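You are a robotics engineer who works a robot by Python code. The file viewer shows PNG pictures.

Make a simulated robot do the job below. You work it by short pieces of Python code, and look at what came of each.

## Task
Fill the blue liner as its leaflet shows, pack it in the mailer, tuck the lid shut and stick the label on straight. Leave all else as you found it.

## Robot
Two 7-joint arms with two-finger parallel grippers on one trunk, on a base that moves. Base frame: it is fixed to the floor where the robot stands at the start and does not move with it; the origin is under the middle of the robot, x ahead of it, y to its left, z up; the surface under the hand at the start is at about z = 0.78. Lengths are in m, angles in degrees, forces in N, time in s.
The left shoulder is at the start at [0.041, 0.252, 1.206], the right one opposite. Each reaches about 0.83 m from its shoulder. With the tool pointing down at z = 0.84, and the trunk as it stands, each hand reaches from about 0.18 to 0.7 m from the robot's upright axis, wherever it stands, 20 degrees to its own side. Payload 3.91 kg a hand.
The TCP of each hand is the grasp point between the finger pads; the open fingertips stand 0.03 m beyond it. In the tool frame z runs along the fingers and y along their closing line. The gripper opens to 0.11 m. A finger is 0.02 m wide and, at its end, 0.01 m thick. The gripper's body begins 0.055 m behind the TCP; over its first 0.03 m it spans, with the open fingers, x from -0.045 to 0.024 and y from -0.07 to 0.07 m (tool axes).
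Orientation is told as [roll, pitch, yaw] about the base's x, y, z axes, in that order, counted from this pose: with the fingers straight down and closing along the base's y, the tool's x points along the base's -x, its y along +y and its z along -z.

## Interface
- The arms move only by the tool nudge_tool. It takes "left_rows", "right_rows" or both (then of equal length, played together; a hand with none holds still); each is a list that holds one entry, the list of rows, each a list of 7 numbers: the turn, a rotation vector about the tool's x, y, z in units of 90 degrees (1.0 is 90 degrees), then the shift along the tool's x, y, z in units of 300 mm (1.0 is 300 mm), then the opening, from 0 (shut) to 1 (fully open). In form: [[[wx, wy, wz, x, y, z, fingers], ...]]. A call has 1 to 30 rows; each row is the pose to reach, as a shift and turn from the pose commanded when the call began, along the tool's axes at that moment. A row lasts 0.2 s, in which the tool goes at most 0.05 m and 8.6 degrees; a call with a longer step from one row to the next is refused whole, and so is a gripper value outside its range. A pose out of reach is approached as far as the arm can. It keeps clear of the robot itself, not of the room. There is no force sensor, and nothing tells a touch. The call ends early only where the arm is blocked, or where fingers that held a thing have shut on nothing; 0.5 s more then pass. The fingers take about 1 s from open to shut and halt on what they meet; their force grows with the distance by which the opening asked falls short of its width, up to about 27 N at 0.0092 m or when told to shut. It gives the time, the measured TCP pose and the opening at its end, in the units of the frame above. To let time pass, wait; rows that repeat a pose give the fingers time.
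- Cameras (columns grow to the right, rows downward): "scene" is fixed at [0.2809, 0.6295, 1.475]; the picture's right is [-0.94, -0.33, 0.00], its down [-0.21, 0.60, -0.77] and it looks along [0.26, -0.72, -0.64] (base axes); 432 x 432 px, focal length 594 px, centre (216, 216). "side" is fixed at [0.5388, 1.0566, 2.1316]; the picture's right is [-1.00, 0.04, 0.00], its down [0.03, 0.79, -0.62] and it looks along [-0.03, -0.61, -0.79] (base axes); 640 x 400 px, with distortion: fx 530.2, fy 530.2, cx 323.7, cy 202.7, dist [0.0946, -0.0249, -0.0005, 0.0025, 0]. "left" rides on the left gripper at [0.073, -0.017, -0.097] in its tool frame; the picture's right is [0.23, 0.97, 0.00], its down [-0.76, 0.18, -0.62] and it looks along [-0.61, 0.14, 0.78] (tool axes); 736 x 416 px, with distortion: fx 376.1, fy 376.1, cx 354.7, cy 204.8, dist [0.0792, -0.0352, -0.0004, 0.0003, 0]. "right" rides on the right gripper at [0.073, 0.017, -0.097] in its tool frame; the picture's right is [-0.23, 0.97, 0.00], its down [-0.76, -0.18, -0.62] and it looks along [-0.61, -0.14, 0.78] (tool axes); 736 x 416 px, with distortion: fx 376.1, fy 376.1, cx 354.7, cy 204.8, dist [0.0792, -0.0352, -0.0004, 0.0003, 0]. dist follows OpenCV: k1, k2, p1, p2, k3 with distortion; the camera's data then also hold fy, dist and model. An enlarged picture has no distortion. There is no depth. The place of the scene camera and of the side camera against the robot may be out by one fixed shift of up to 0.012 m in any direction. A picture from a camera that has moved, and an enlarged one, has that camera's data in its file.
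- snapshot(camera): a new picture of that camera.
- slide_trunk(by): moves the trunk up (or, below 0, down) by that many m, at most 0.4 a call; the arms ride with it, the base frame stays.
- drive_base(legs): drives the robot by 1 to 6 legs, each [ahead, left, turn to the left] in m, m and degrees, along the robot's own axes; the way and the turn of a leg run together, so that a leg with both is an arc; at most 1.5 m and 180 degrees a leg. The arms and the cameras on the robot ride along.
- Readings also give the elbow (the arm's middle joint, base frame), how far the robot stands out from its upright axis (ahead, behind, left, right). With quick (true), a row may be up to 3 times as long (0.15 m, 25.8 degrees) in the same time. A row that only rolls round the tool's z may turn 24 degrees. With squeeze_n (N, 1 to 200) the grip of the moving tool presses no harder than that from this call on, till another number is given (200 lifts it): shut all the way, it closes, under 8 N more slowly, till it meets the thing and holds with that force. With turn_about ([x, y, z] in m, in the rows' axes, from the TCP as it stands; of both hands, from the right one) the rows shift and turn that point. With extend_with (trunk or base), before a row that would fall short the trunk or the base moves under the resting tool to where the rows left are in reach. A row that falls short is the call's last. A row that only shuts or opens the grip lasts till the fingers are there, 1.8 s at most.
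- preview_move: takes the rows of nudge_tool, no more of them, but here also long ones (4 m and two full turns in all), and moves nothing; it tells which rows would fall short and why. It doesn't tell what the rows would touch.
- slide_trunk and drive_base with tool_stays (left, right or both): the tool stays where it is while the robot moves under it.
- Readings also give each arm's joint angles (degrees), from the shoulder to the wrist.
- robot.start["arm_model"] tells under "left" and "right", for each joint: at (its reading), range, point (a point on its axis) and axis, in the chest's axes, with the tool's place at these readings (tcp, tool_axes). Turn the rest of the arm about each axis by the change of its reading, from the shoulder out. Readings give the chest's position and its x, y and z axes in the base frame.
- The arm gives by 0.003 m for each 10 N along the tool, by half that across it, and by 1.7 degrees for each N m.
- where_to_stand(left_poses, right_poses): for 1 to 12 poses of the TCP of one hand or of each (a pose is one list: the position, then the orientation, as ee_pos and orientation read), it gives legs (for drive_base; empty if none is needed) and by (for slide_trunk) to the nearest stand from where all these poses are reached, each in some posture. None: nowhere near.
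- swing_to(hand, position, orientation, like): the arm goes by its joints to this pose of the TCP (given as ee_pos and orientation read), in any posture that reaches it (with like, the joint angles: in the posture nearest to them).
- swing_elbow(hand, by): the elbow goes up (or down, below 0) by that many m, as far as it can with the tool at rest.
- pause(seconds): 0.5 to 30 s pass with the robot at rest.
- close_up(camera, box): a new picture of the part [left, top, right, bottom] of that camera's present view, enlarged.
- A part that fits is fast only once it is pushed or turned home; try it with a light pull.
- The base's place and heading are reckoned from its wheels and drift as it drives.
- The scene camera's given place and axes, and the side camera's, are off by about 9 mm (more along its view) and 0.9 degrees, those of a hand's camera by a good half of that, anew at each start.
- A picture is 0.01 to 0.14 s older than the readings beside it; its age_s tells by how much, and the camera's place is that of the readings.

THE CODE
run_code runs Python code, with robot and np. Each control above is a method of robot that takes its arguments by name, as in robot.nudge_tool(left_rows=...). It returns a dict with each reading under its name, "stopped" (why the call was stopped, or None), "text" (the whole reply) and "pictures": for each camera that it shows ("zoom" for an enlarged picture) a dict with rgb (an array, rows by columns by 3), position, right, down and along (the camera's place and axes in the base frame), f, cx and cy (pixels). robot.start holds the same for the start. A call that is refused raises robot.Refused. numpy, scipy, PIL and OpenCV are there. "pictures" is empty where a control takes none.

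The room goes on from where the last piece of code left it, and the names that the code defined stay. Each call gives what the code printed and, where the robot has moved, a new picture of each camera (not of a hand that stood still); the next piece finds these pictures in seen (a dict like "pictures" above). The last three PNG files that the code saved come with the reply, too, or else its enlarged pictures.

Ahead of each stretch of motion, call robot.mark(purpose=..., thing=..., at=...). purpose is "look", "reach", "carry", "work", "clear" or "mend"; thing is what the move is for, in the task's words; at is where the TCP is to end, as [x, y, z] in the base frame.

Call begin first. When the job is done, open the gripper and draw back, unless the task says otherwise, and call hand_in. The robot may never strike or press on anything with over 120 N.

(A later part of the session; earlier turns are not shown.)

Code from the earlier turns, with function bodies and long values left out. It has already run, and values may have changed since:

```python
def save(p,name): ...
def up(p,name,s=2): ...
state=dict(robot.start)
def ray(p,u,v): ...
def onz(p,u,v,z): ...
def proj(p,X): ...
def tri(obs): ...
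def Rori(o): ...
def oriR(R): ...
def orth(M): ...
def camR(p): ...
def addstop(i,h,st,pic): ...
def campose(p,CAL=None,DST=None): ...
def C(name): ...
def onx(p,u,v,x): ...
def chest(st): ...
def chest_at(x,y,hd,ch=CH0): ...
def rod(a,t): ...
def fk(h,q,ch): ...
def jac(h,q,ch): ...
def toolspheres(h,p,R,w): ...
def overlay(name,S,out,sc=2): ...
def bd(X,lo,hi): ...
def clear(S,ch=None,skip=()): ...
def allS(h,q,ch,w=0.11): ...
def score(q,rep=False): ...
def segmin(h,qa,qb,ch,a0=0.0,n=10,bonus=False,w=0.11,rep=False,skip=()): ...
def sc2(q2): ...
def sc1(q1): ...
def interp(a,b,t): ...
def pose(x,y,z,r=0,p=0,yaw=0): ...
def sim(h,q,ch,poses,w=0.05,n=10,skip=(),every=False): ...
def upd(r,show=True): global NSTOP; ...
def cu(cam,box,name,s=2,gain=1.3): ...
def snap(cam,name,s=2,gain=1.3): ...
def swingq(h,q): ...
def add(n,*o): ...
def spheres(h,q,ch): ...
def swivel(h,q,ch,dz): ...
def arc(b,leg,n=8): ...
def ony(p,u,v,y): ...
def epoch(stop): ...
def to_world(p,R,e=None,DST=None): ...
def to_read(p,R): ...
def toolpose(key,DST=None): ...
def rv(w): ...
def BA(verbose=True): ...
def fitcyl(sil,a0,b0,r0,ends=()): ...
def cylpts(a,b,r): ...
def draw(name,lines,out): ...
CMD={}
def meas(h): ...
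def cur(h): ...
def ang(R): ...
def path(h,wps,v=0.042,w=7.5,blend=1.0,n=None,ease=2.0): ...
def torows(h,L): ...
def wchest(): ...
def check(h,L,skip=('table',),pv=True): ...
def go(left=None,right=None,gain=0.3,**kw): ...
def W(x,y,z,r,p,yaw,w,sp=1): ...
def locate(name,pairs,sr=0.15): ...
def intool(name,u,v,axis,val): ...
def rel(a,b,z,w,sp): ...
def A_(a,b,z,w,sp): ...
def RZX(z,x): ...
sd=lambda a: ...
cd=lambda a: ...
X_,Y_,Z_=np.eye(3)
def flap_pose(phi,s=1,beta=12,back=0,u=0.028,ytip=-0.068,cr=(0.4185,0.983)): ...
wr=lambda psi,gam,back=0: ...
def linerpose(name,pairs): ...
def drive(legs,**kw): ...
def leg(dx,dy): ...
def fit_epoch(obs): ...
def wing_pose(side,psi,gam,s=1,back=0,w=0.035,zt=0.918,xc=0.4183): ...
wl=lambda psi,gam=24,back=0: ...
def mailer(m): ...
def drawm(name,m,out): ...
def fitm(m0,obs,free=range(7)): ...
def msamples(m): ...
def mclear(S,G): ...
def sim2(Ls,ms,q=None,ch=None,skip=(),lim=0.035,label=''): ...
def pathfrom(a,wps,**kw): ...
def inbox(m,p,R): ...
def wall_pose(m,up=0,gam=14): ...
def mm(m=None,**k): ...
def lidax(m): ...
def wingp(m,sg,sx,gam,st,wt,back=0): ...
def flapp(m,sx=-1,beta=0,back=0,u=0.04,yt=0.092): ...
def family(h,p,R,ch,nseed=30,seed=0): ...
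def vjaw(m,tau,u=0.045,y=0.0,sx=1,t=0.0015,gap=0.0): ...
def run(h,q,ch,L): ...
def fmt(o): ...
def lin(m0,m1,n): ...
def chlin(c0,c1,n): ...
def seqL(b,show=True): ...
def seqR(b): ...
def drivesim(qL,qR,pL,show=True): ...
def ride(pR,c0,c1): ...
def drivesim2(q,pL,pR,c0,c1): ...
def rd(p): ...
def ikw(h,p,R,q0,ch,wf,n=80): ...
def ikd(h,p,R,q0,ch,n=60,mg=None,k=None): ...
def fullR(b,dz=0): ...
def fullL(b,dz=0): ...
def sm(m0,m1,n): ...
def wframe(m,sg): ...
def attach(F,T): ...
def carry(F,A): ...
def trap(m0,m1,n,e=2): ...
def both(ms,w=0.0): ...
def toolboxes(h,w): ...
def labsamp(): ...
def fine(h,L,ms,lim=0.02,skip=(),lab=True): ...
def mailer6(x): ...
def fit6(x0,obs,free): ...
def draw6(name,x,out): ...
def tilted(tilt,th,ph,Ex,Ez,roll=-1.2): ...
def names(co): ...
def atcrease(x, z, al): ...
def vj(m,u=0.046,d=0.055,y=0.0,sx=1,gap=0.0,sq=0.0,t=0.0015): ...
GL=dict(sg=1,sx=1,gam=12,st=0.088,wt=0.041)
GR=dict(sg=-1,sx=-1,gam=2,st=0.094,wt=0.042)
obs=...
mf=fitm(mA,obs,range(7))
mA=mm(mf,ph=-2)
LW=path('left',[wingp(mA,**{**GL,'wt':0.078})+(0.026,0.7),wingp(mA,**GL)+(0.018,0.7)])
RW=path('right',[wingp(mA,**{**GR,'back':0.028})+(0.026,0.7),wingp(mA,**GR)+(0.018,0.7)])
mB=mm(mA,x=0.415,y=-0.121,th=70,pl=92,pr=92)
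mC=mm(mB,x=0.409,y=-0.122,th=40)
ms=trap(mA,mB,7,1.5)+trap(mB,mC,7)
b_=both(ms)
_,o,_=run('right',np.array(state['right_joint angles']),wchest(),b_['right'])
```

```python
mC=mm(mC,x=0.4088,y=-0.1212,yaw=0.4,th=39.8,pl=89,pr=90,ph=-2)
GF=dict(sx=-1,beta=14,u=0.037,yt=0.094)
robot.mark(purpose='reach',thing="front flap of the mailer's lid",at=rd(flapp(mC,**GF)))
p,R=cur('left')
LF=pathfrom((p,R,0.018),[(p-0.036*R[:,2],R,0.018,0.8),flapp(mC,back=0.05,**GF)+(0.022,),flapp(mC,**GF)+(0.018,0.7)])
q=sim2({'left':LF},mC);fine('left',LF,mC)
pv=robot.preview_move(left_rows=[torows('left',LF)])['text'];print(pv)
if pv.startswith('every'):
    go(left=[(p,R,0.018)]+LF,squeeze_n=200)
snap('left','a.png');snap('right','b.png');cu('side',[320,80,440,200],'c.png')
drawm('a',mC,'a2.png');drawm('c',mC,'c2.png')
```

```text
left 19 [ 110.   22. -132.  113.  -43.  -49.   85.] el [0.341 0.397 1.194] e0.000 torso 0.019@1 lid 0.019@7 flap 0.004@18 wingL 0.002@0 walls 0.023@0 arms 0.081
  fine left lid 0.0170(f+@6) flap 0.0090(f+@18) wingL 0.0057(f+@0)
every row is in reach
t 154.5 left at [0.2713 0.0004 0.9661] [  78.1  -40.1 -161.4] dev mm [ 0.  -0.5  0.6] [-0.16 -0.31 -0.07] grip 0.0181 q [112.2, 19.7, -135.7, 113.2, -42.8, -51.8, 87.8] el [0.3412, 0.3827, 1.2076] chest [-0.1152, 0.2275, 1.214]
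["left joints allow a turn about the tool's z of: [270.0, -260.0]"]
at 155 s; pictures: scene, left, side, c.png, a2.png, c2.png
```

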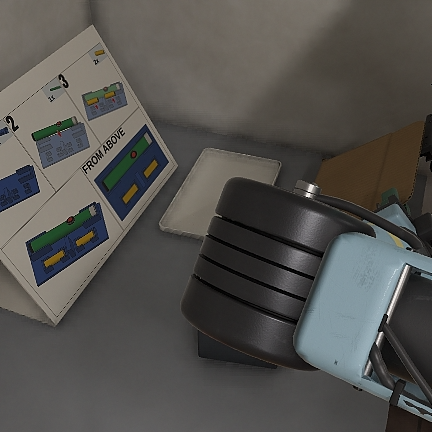

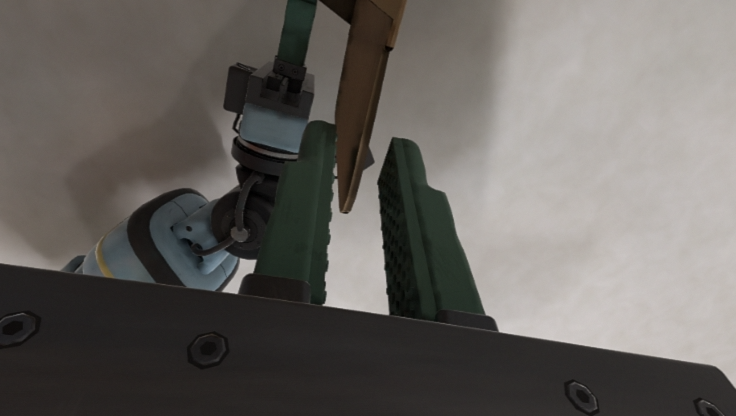

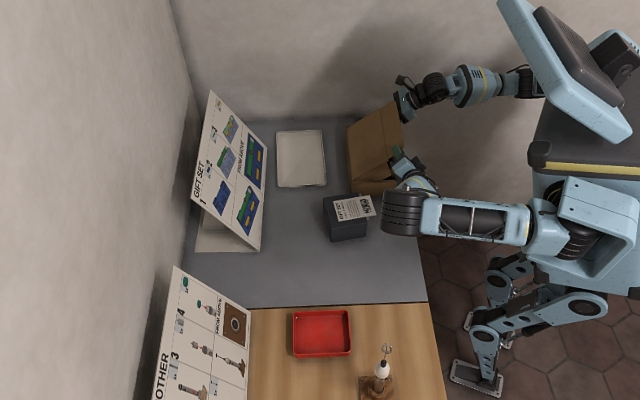

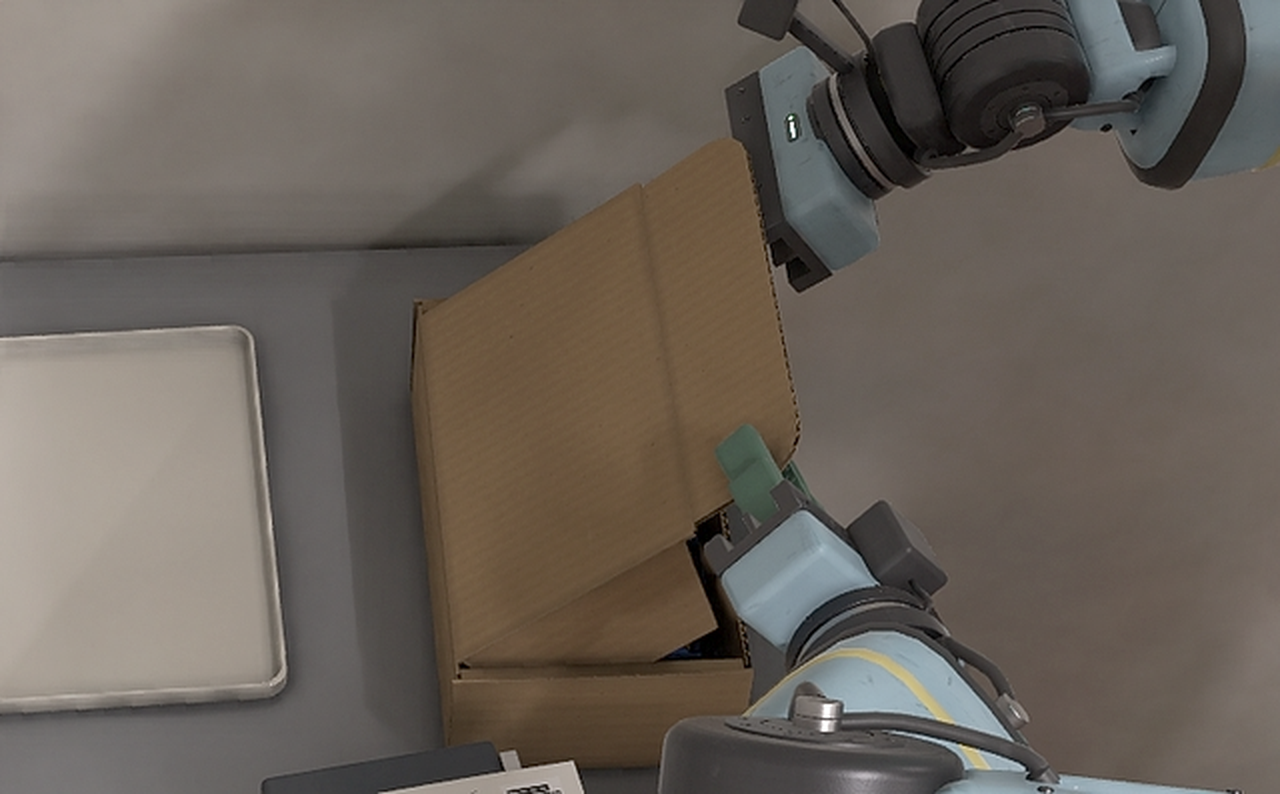

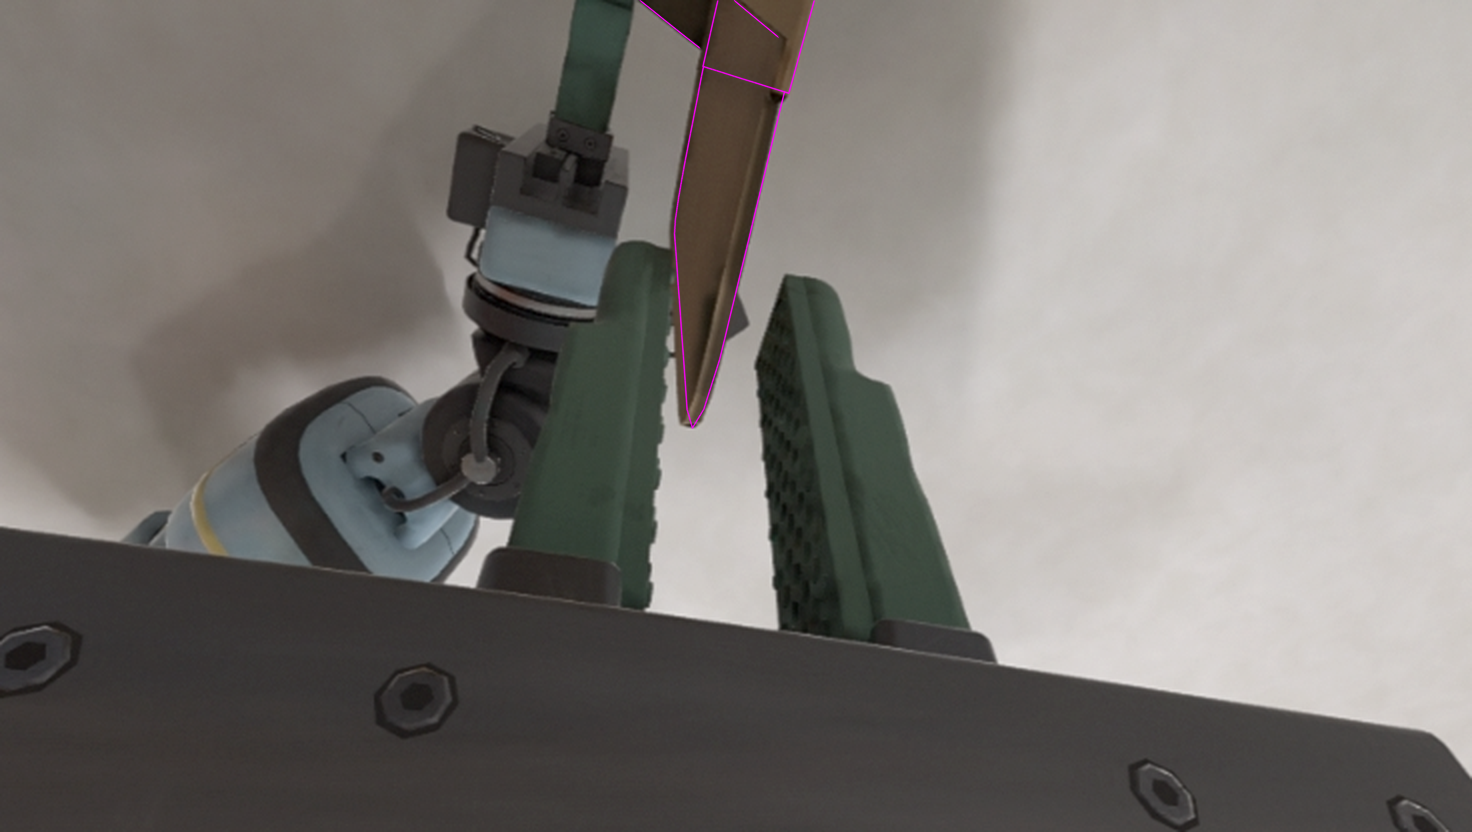

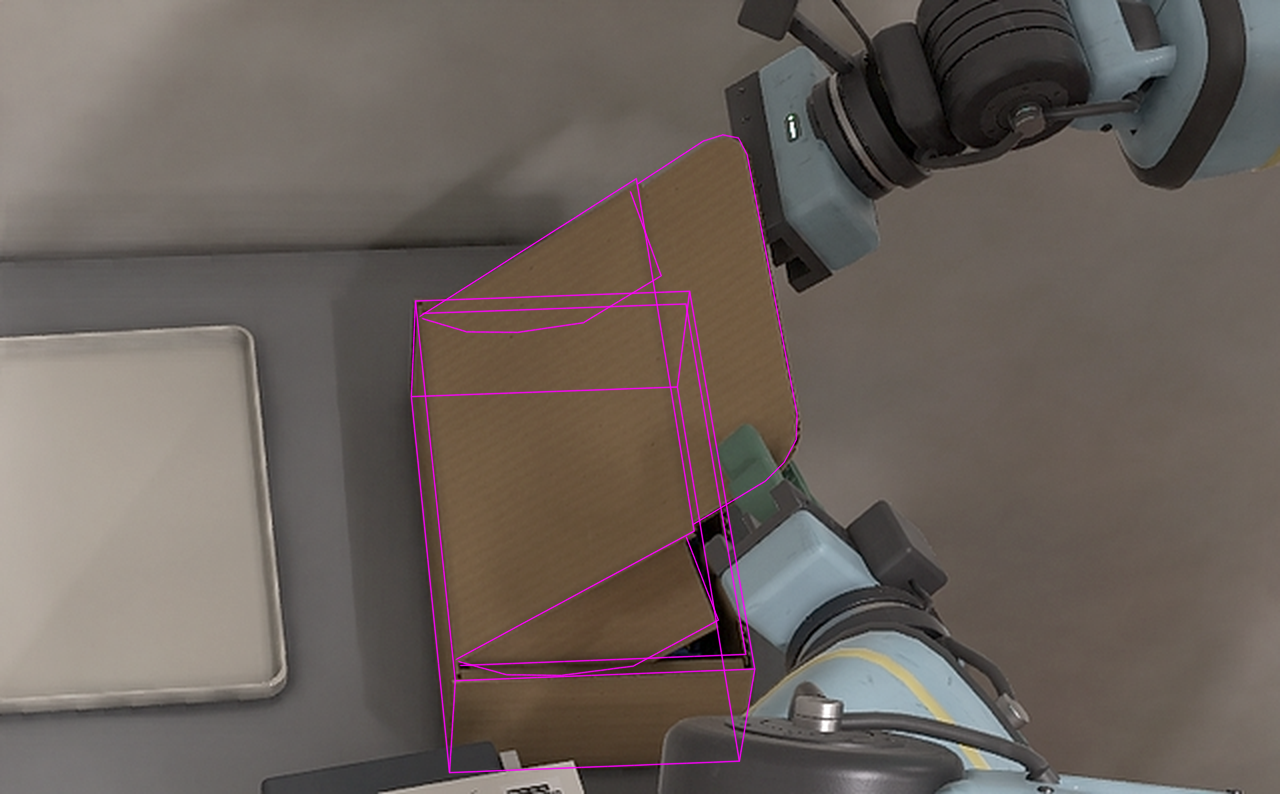

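```python
mV=mm(mC,th=23,ph=32);mH=mm(mC,th=36,ph=92)
qs={h:np.array(state[h+'_joint angles']) for h in('left','right')}
pr,Rr=cur('right')
for dz in(0,-0.06):
  for sx in(-1,1):
    q=dict(qs)
    if dz:q['right']=swivel('right',q['right'],wchest(),dz)
    v=vj(mV,sx=sx,gap=0.008)
    RG=pathfrom((pr,Rr,0.018),[(pr-0.04*Rr[:,2],Rr,0.018),(pr-0.125*Rr[:,2],Rr,0.04),(v[0]+[-0.02,-0.02,0.045],interp((pr,Rr),v,0.85)[1],v[2]),v])
    ms=[mC]*4+trap(mC,mV,9);LG=[flapp(m,**GF)+(0.0,) for m in ms];ms2=ms+[mV]*(len(RG)-len(ms))
    print(dz,sx,q['right'].round(0));q=sim2({'left':LG,'right':RG},ms2,q=q,lim=0.05);fine('right',RG,ms2)
fine('left',LG,ms,skip=('flap',),lim=0.03)
```

```text
0 -1 [  48.   42.  -39.   99. -139.   46.   14.]
 left 13 [  87.   21. -125.  102.  -62.  -59.   34.] el [0.314 0.4   1.073] e0.000 table 0.042@14 label 0.037@18 lid 0.029@13 flap -0.004@0 wingL 0.033@13 walls 0.037@18 arms 0.083
 right 19 [  84.   17.  -65.   72. -115.  106.  111.] el [ 0.025 -0.207  1.084] e0.000 wall 0.011@3 lid 0.009@18 flap -0.001@6 wingR 0.003@0 walls 0.030@0 arms 0.083
  fine right lid 0.0095(f-@18) flap 0.0007(f-@6) wingR 0.0081(f+@0)
0 1 [  48.   42.  -39.   99. -139.   46.   14.]
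 left 13 [  87.   21. -125.  102.  -62.  -58.   34.] el [0.313 0.401 1.073] e0.000 table 0.042@14 label 0.037@19 lid 0.029@13 flap -0.004@0 wingL 0.033@13 walls 0.037@19 arms 0.083
 right 20 [  91.   20.  -77.   72. -105.   99.  -66.] el [ 0.028 -0.221  1.116] e0.000 wall -0.001@6 lid 0.009@19 flap 0.009@19 wingR 0.003@0 walls 0.030@0 arms 0.083
  fine right lid 0.0095(f+@19) flap 0.0095(f-@19) wingR 0.0081(f+@0)
-0.06 -1 [  38.   25.  -16.   99. -143.   58.   -6.]
 left 13 [  87.   21. -125.  102.  -62.  -59.   34.] el [0.314 0.4   1.073] e0.000 table 0.042@14 label 0.037@18 lid 0.029@13 flap -0.004@0 wingL 0.033@13 walls 0.037@18 arms 0.083
 right 19 [  84.   17.  -65.   72. -115.  106.  111.] el [ 0.025 -0.207  1.084] e0.000 lid 0.009@18 flap -0.001@6 wingR 0.003@0 walls 0.030@0 arms 0.083
  fine right lid 0.0095(f-@18) flap 0.0007(f-@6) wingR 0.0081(f+@0)
-0.06 1 [  38.   25.  -16.   99. -143.   58.   -6.]
 left 13 [  87.   21. -125.  102.  -62.  -58.   34.] el [0.313 0.401 1.073] e0.000 table 0.042@14 label 0.037@19 lid 0.029@13 flap -0.004@0 wingL 0.033@13 walls 0.037@19 arms 0.083
 right 20 [  88.   19.  -71.   72. -109.  102.  -67.] el [ 0.027 -0.216  1.102] e0.000 wall 0.045@10 lid 0.009@19 flap 0.009@19 wingR 0.003@0 walls 0.030@0 arms 0.083
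  fine right lid 0.0095(f+@19) flap 0.0095(f-@19) wingR 0.0081(f+@0)
  fine left lid 0.0276(f-@12)
at 155 s; pictures: none, as the robot has not moved
```

```python
SX=1;v=vj(mV,sx=SX,gap=0.008)
robot.mark(purpose='work',thing="front flap of the mailer's lid",at=rd(flapp(mV,**GF)))
pl_,Rl_=cur('left')
go(left=[(pl_,Rl_,0.0)]*2,right=[(pr,Rr,0.0),(pr,Rr,0.018)],squeeze_n=200,gain=0)
upd(robot.swing_elbow(hand='right',by=-0.06),False);print(state['right_joint angles'],state['right_elbow'],state['stopped'],(meas('right')[0]-CMD['right'][0]).round(4))
RG=path('right',[(pr-0.04*Rr[:,2],Rr,0.018),(pr-0.127*Rr[:,2],Rr,0.04),(v[0]+[-0.02,-0.02,0.048],interp((pr,Rr),v,0.85)[1],v[2]),v+(0.7,)])
ms=[mC]*4+trap(mC,mV,9);LG=[flapp(m,**GF)+(0.0,) for m in ms];LG[:4]=[cur('left')+(0.0,)]*4
_,o,_=run('right',np.array(state['right_joint angles']),wchest(),RG);print(fmt(o))
if o['wall']>0.02: go(left=LG,right=RG,gain=0.15)
snap('left','a.png');snap('right','b.png');cu('side',[335,105,430,200],'c.png')
drawm('a',mV,'a2.png');drawm('b',mV,'b2.png');drawm('c',mV,'c2.png')
```

```text
t 155.6 left at [0.2716 0.0009 0.9662] [  77.6  -39.9 -161. ] dev mm [0.4 0.1 0.6] [ 0.3  -0.25  0.02] grip 0.0018 q [112.5, 19.7, -135.8, 113.4, -42.3, -51.6, 87.6] el [0.3434, 0.3848, 1.209] chest [-0.115, 0.2275, 1.214]
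t 155.6 right at [ 0.2883 -0.2337  0.8959] [ -2.8  51.9 177.1] dev mm [ 0.3  1.2 -0.3] [ 0.18 -0.02  0.06] grip 0.0178 q [48.4, 41.4, -39.0, 99.1, -139.0, 46.1, 13.5] el [-0.1676, -0.2584, 0.9916] chest [-0.115, 0.2275, 1.214]
["left joints allow a turn about the tool's z of: [270.0, -260.0]", "right joints allow a turn about the tool's z of: [210.0, -250.0]"]
[38.7, 26.4, -17.5, 99.0, -142.2, 57.9, -4.6] [-0.1546, -0.1911, 0.9349] None [-0.0001  0.0006 -0.0008]
wall 0.042 jl 10
t 161.3 left at [0.2388 0.0009 0.8954] [  92.2    8.4 -165.5] dev mm [-1.1  0.2  0.1] [-0.09  0.3  -0.05] grip 0.0018 q [86.1, 21.2, -124.3, 102.1, -62.5, -57.9, 33.6] el [0.3164, 0.4011, 1.07] chest [-0.1151, 0.2274, 1.214]
t 161.3 right at [ 0.293  -0.1213  0.9261] [ -8.7   0.3 -89.4] dev mm [ 0.3  0.7 -0.6] [0.3  0.36 0.15] grip 0.1015 q [88.0, 18.6, -71.9, 71.6, -108.3, 102.0, -67.3] el [0.0286, -0.213, 1.1019] chest [-0.1151, 0.2274, 1.214]
["left joints allow a turn about the tool's z of: [210.0, -340.0]", "right joints allow a turn about the tool's z of: [240.0, -100.0]"]
at 161 s; pictures: scene, right, left, side, a2.png, b2.png, c2.png
```

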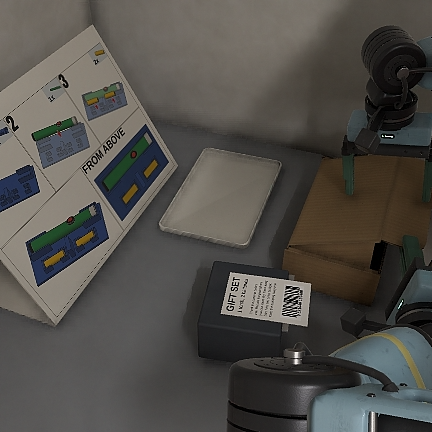

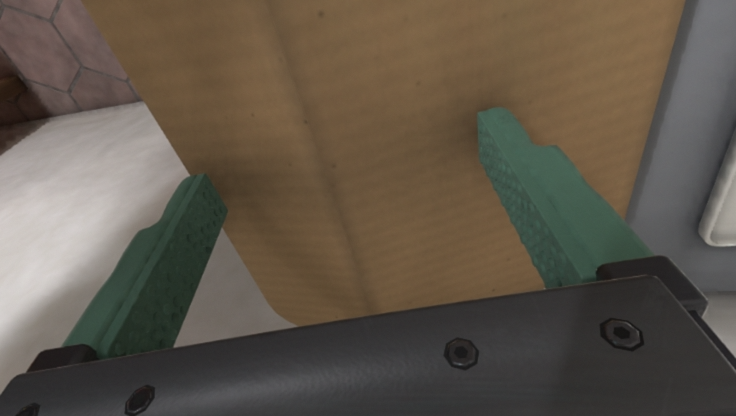

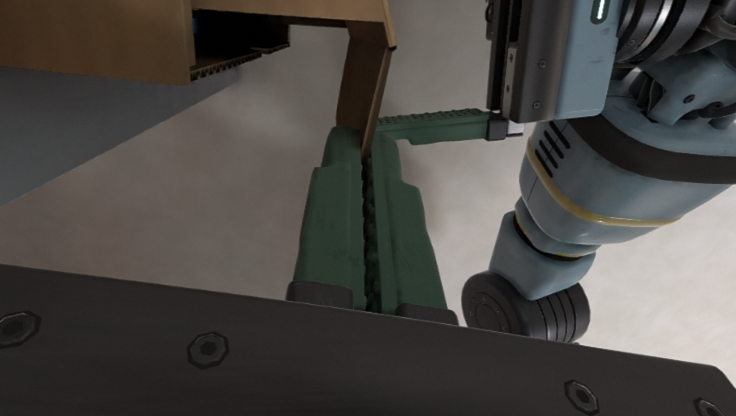

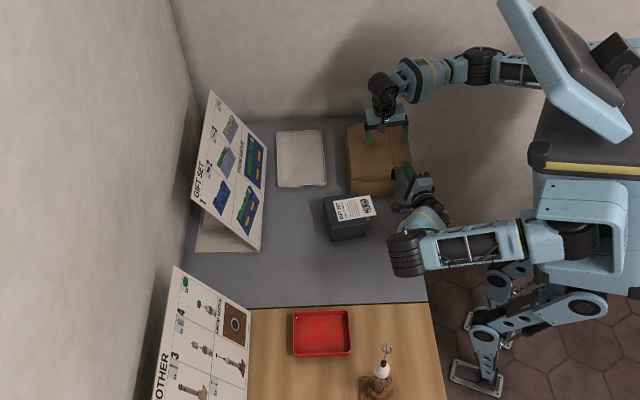

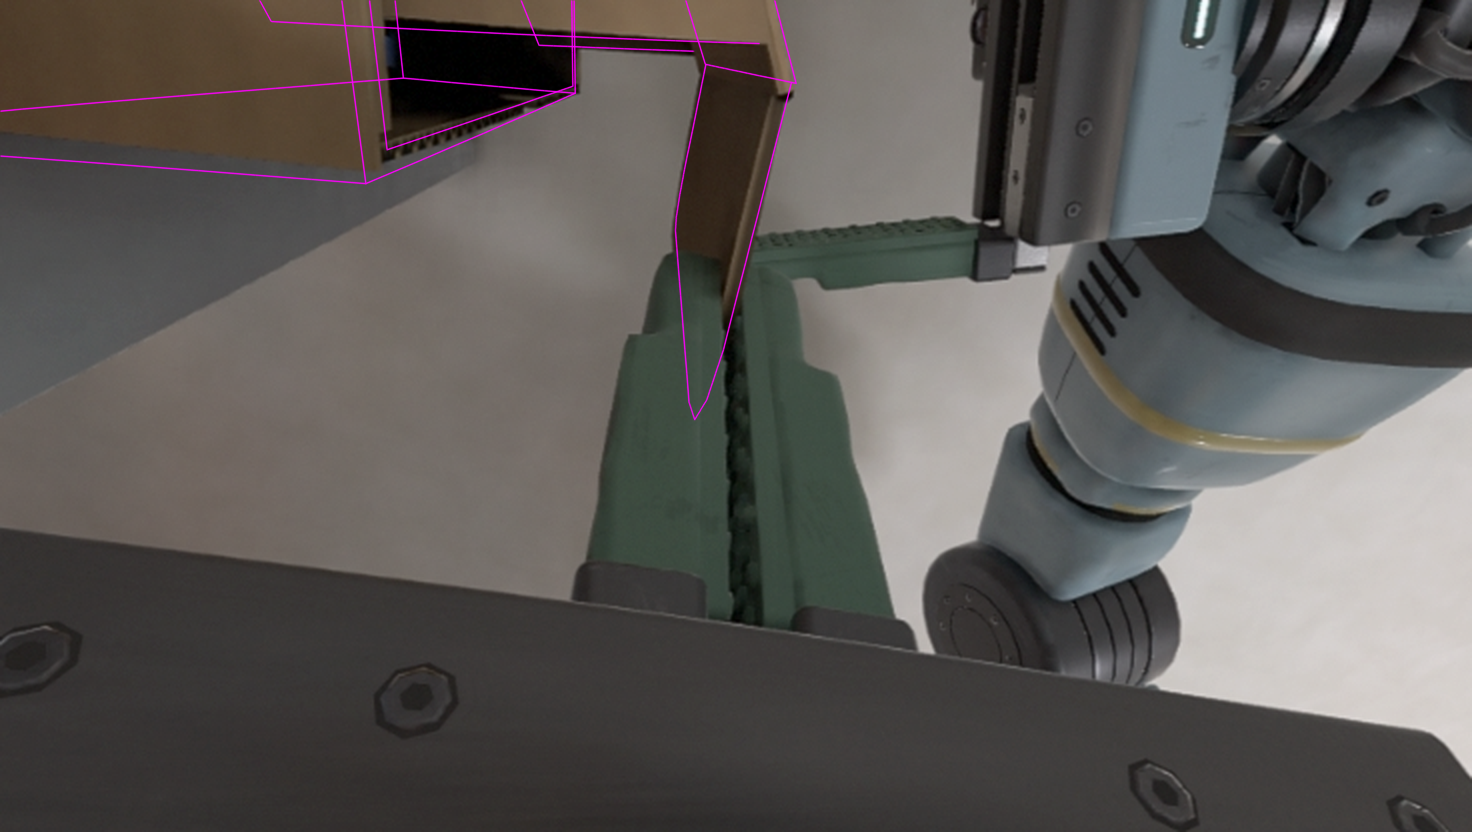

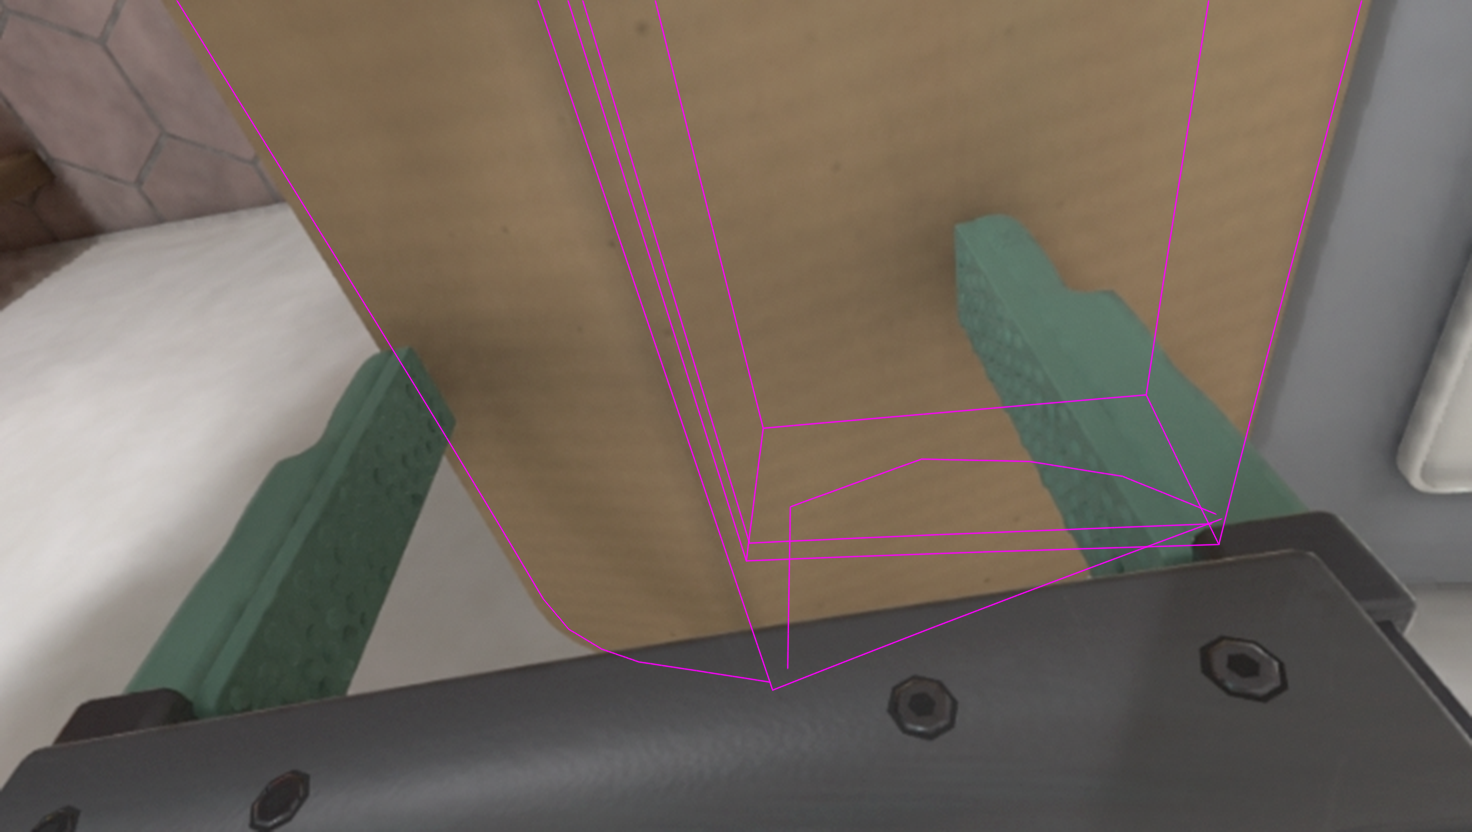

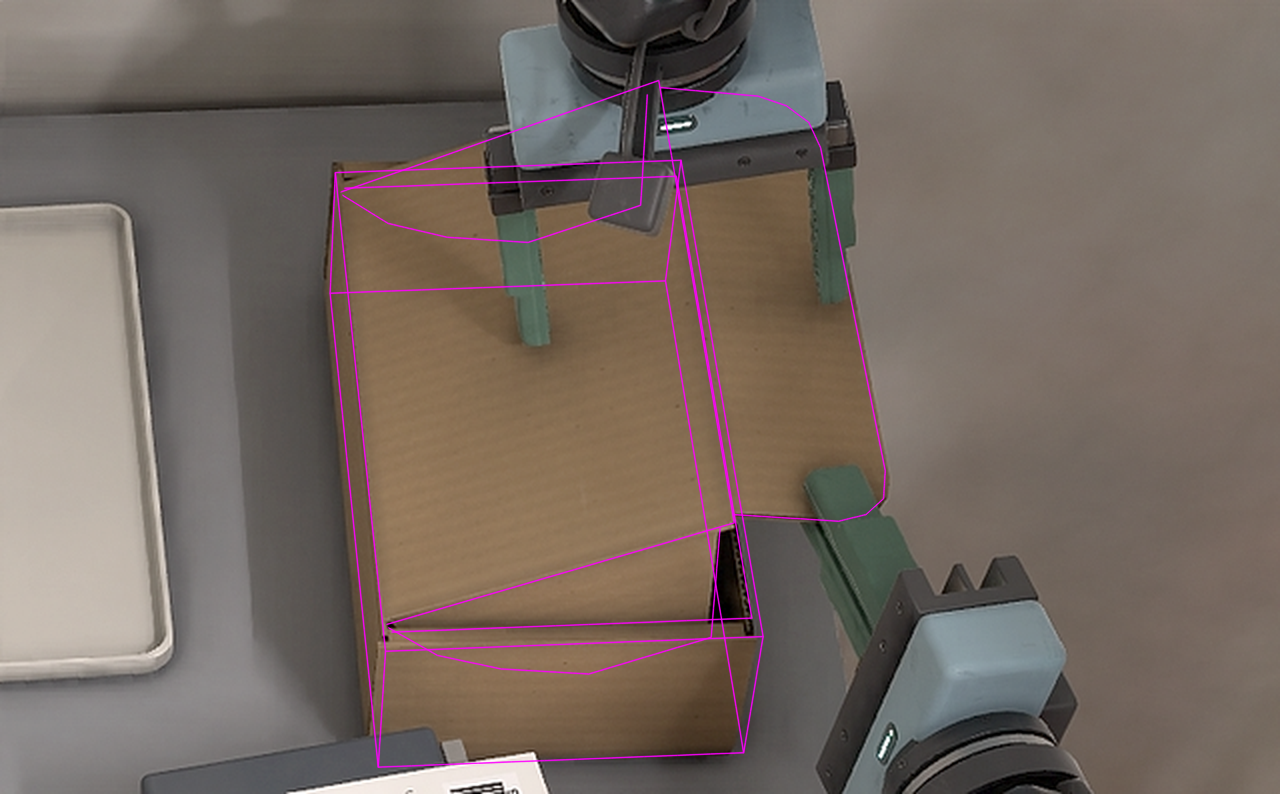

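```python
obs=[('c','BLt',381,642),('c','BRt',333,163),('c','FLt',758,636),('c','FLb',742,751),('c','cL',738,525),('a','FLt',366,172),('a','cL',791,95),('a','FRt',579,93)]
X7=fit6([0.409,-0.121,0.853,0,-2,0.4,24,89,89,30],obs,[0,1,2,3,4,5,6]);K=mailer6(X7)
for k in('FLb','FRb','BLb','BRb','cL','cR'):print(k,K[k],mailer(mV)[k])
m1=mm(mC,th=29,ph=65);ms=trap(mV,m1,7,1.5)
RG=path('right',[vj(mV,sx=SX)+(0.2,)],n=2)+[vj(m,sx=SX,sq=0.002*(i+1)/7) for i,m in enumerate(ms)]
LG=[cur('left')+(0.0,)]*2+[flapp(m,**GF)+(0.0,) for m in ms]
robot.mark(purpose='work',thing="front flap of the mailer's lid",at=rd(vj(mH,sx=SX)))
go(left=LG,right=RG,gain=0)
snap('left','a.png');snap('right','b.png');cu('side',[335,105,430,200],'c.png')
drawm('a',m1,'a2.png');drawm('b',m1,'b2.png');drawm('c',m1,'c2.png');print(RG[-1][2])
```

```text
[ 2.  0.  1. -2.  2.  1. -8.  1. -0. -0.  1.  1. -1. -2. -1. -1.] 
 [ 0.4097 -0.1212  0.8552 -0.2313 -2.0043  0.2802 22.2874 89.     89.     30.    ]
FLb [0.2723 0.0036 0.7794] [0.2686 0.0036 0.779 ]
FRb [ 0.2736 -0.248   0.7804] [ 0.2704 -0.248   0.779 ]
BLb [0.4129 0.0043 0.7843] [0.4092 0.0046 0.779 ]
BRb [ 0.4141 -0.2473  0.7853] [ 0.411 -0.247  0.779]
cL [ 0.2825 -0.0056  0.9016] [ 0.2837 -0.0061  0.9022]
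cR [ 0.2836 -0.2376  0.9025] [ 0.2853 -0.2381  0.9022]
t 163.5 left at [ 0.2533 -0.0001  0.8876] [  99.4   34.4 -162.8] dev mm [-0.8 -0.9 -1.4] [ 0.36  0.5  -0.01] grip 0.0023 q [84.7, 20.6, -125.2, 95.2, -73.4, -59.4, 17.5] el [0.3158, 0.3996, 1.0618] chest [-0.116, 0.2256, 1.2121]
t 163.5 right at [ 0.2958 -0.1216  0.919 ] [  0.3   0.1 -89.7] dev mm [-0.1  0.4 -0.4] [ 0.1  -0.02 -0.06] grip 0.0857 q [85.7, 23.0, -71.1, 80.1, -112.4, 94.9, -64.1] el [0.0096, -0.2353, 1.0933] chest [-0.116, 0.2256, 1.2121]
["left joints allow a turn about the tool's z of: [190.0, -150.0]", "right joints allow a turn about the tool's z of: [250.0, -110.0]"]
0.08492903934648197
at 163 s; pictures: scene, right, left, side, a2.png, b2.png, c2.png
```

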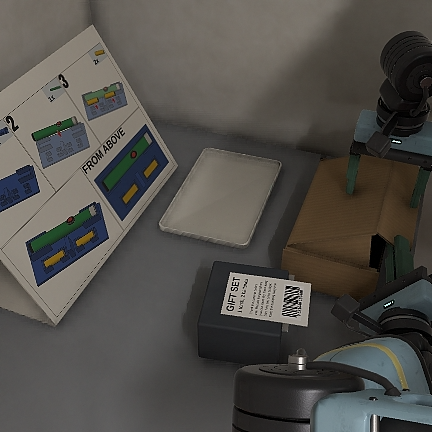

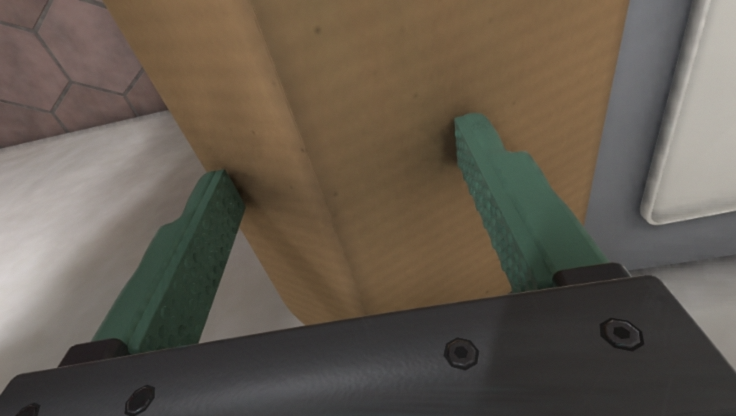

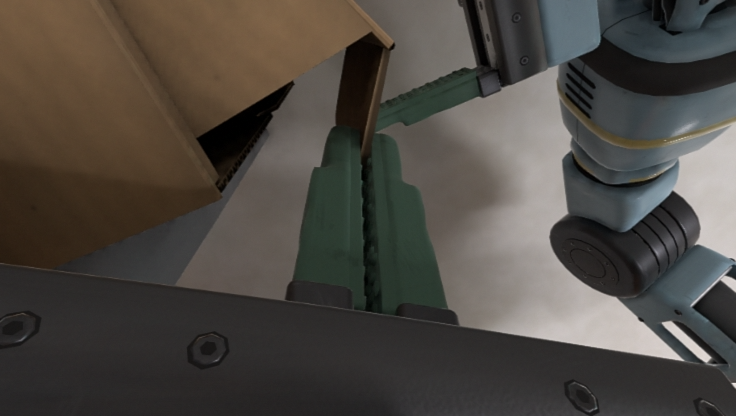

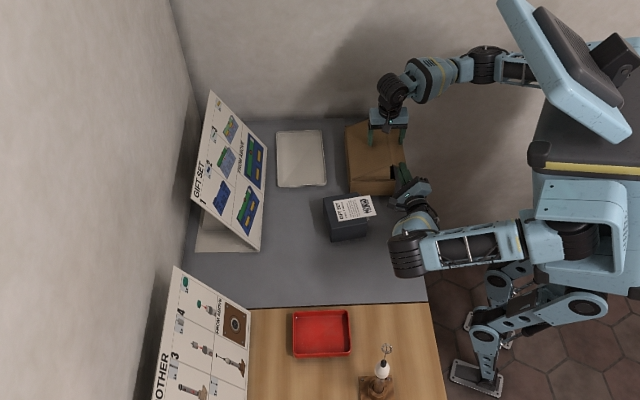

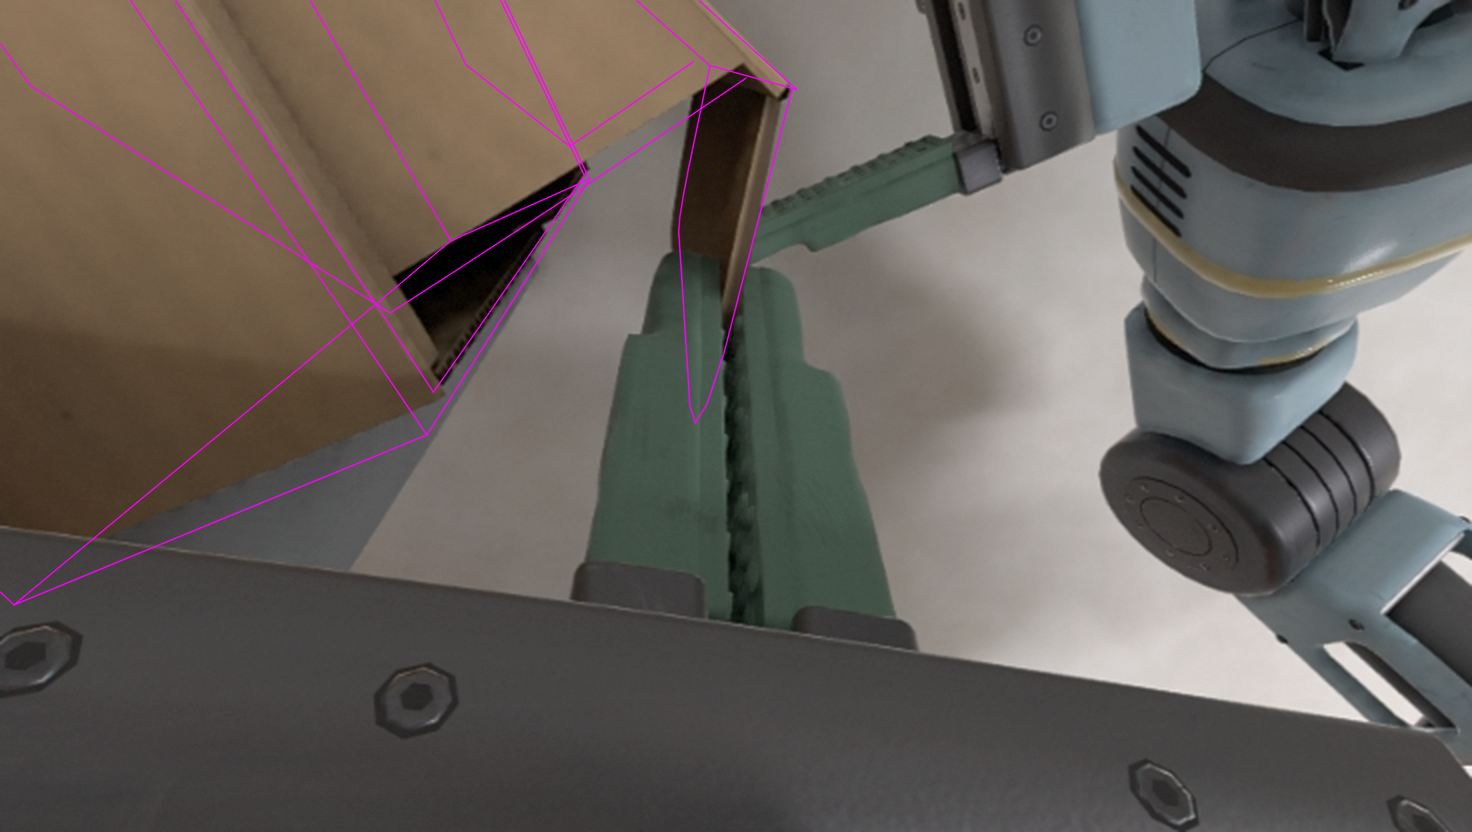

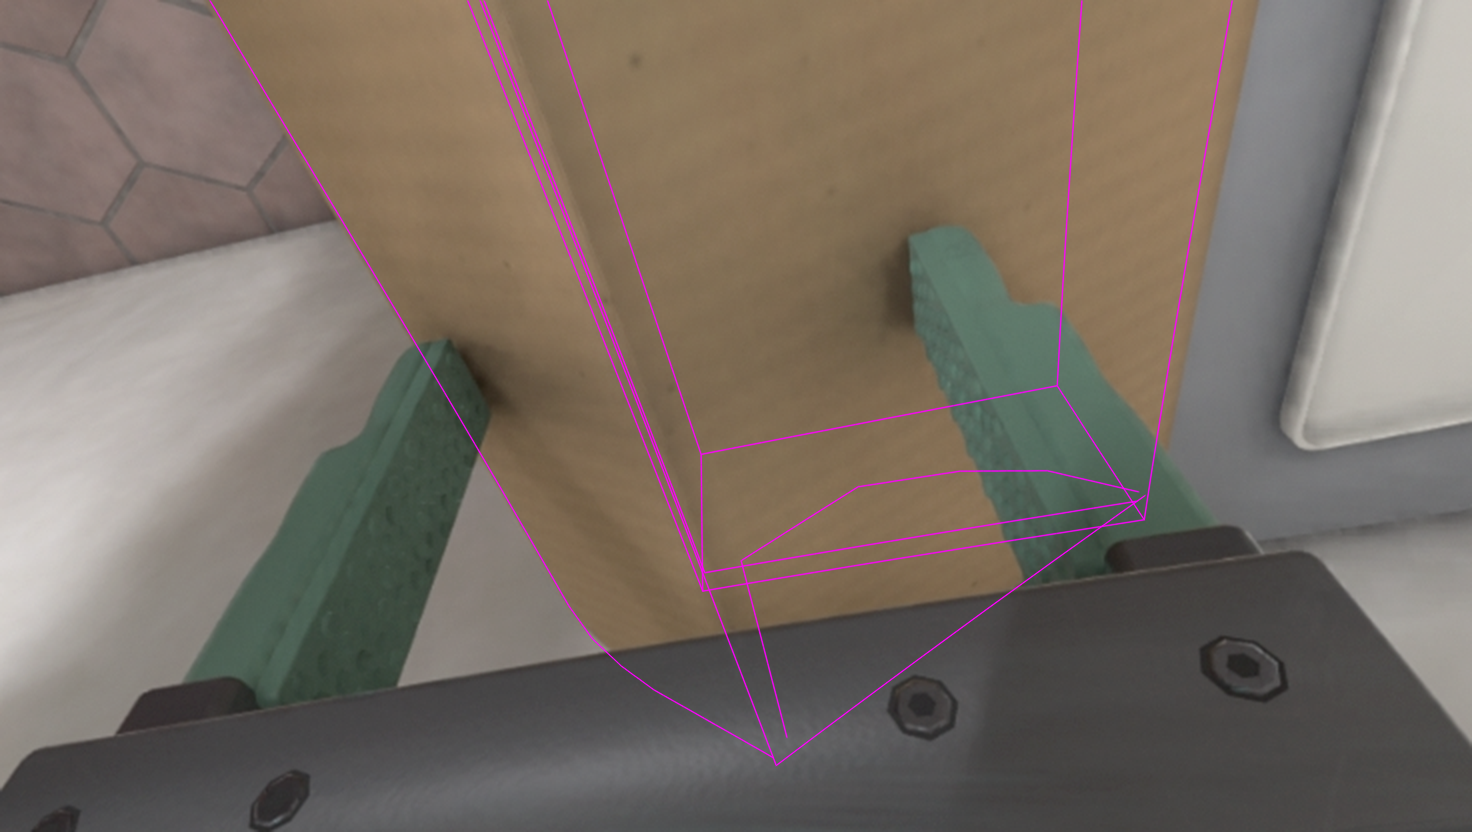

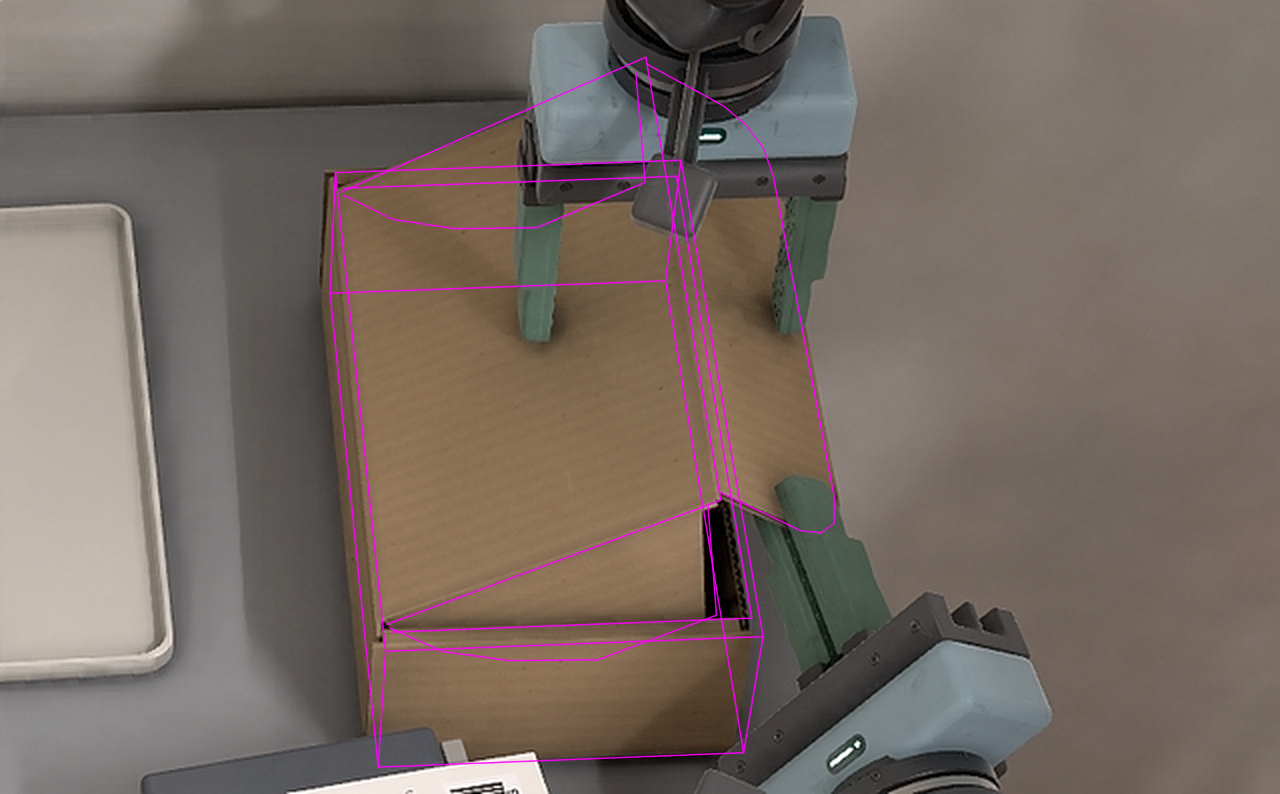

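```python
obs=[('c','BLt',374,645),('c','BRt',326,172),('c','FLt',751,631),('c','FLb',739,751),('c','cL',721,503),('a','FLt',430,402),('a','cL',789,97),('a','FRt',588,166),('a','wLr',744,66)]
X7=fit6([0.411,-0.121,0.853,0,-1,0.4,28,89,89,63],obs,[0,1,2,3,4,5,6]);K=mailer6(X7)
for k in('FLb','FRb','BLb','BRb','cL','cR'):print(k,K[k],mailer(m1)[k])
def tips():
    p,R=to_world(*meas('right'));w=state['right_grip_width'];T=[p+R@[0,s*w/2,0.03] for s in(1,-1)];T.sort(key=lambda t:t[0]);return T
def gaps(X):
    K=mailer6(X);c=(K['cL']+K['cR'])/2;h=(K['hL']+K['hR'])/2;f=(K['fL4']+K['fR4'])/2;e=K['cL']-K['cR'];e/=np.linalg.norm(e);A,Bq=tips()
    for nm,t,o in(('near',A,f),('far',Bq,h)):
        u=(o-c)/np.linalg.norm(o-c);n=np.cross(u,e);n*=np.sign(n[2]) if nm=='far' else -np.sign(n[0]);print(nm,'along %.4f gap %.4f'%((t-c)@u,(t-c)@n-0.0015))
gaps(X7)
cu('side',[362,125,412,155],'d.png');cu('scene',[335,165,432,262],'e.png',gain=1.7)
p,R=to_world(*meas('right'));w=state['right_grip_width']
ln=[[p+R@[-0.01,s*w/2,0.03],p+R@[0.01,s*w/2,0.03],p+R@[0.01,s*w/2,0.0]] for s in(1,-1)]
draw('d',ln,'a2.png');draw('e',ln,'b2.png');draw('b',ln,'c2.png')
```

```text
[  0.  -0.  -2.  -2.   2.   2.  -8.   0.  -3.   1.   2.   1.   1. -13.  -1.   1.  -4.   3.] 
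 [ 0.4134 -0.1195  0.8542  0.5772 -0.7779  0.472  26.6303 89.     89.     63.    ]
FLb [0.274  0.0059 0.7831] [0.2686 0.0036 0.779 ]
FRb [ 0.2761 -0.2457  0.7806] [ 0.2704 -0.248   0.779 ]
BLb [0.4146 0.007  0.785 ] [0.4092 0.0046 0.779 ]
BRb [ 0.4167 -0.2446  0.7825] [ 0.411 -0.247  0.779]
cL [ 0.291  -0.0051  0.9143] [ 0.2899 -0.006   0.9149]
cR [ 0.2929 -0.2371  0.9119] [ 0.2915 -0.238   0.9149]
near along 0.0456 gap 0.0025
far along 0.0526 gap -0.0025
at 163 s; pictures: a2.png, b2.png, c2.png
```

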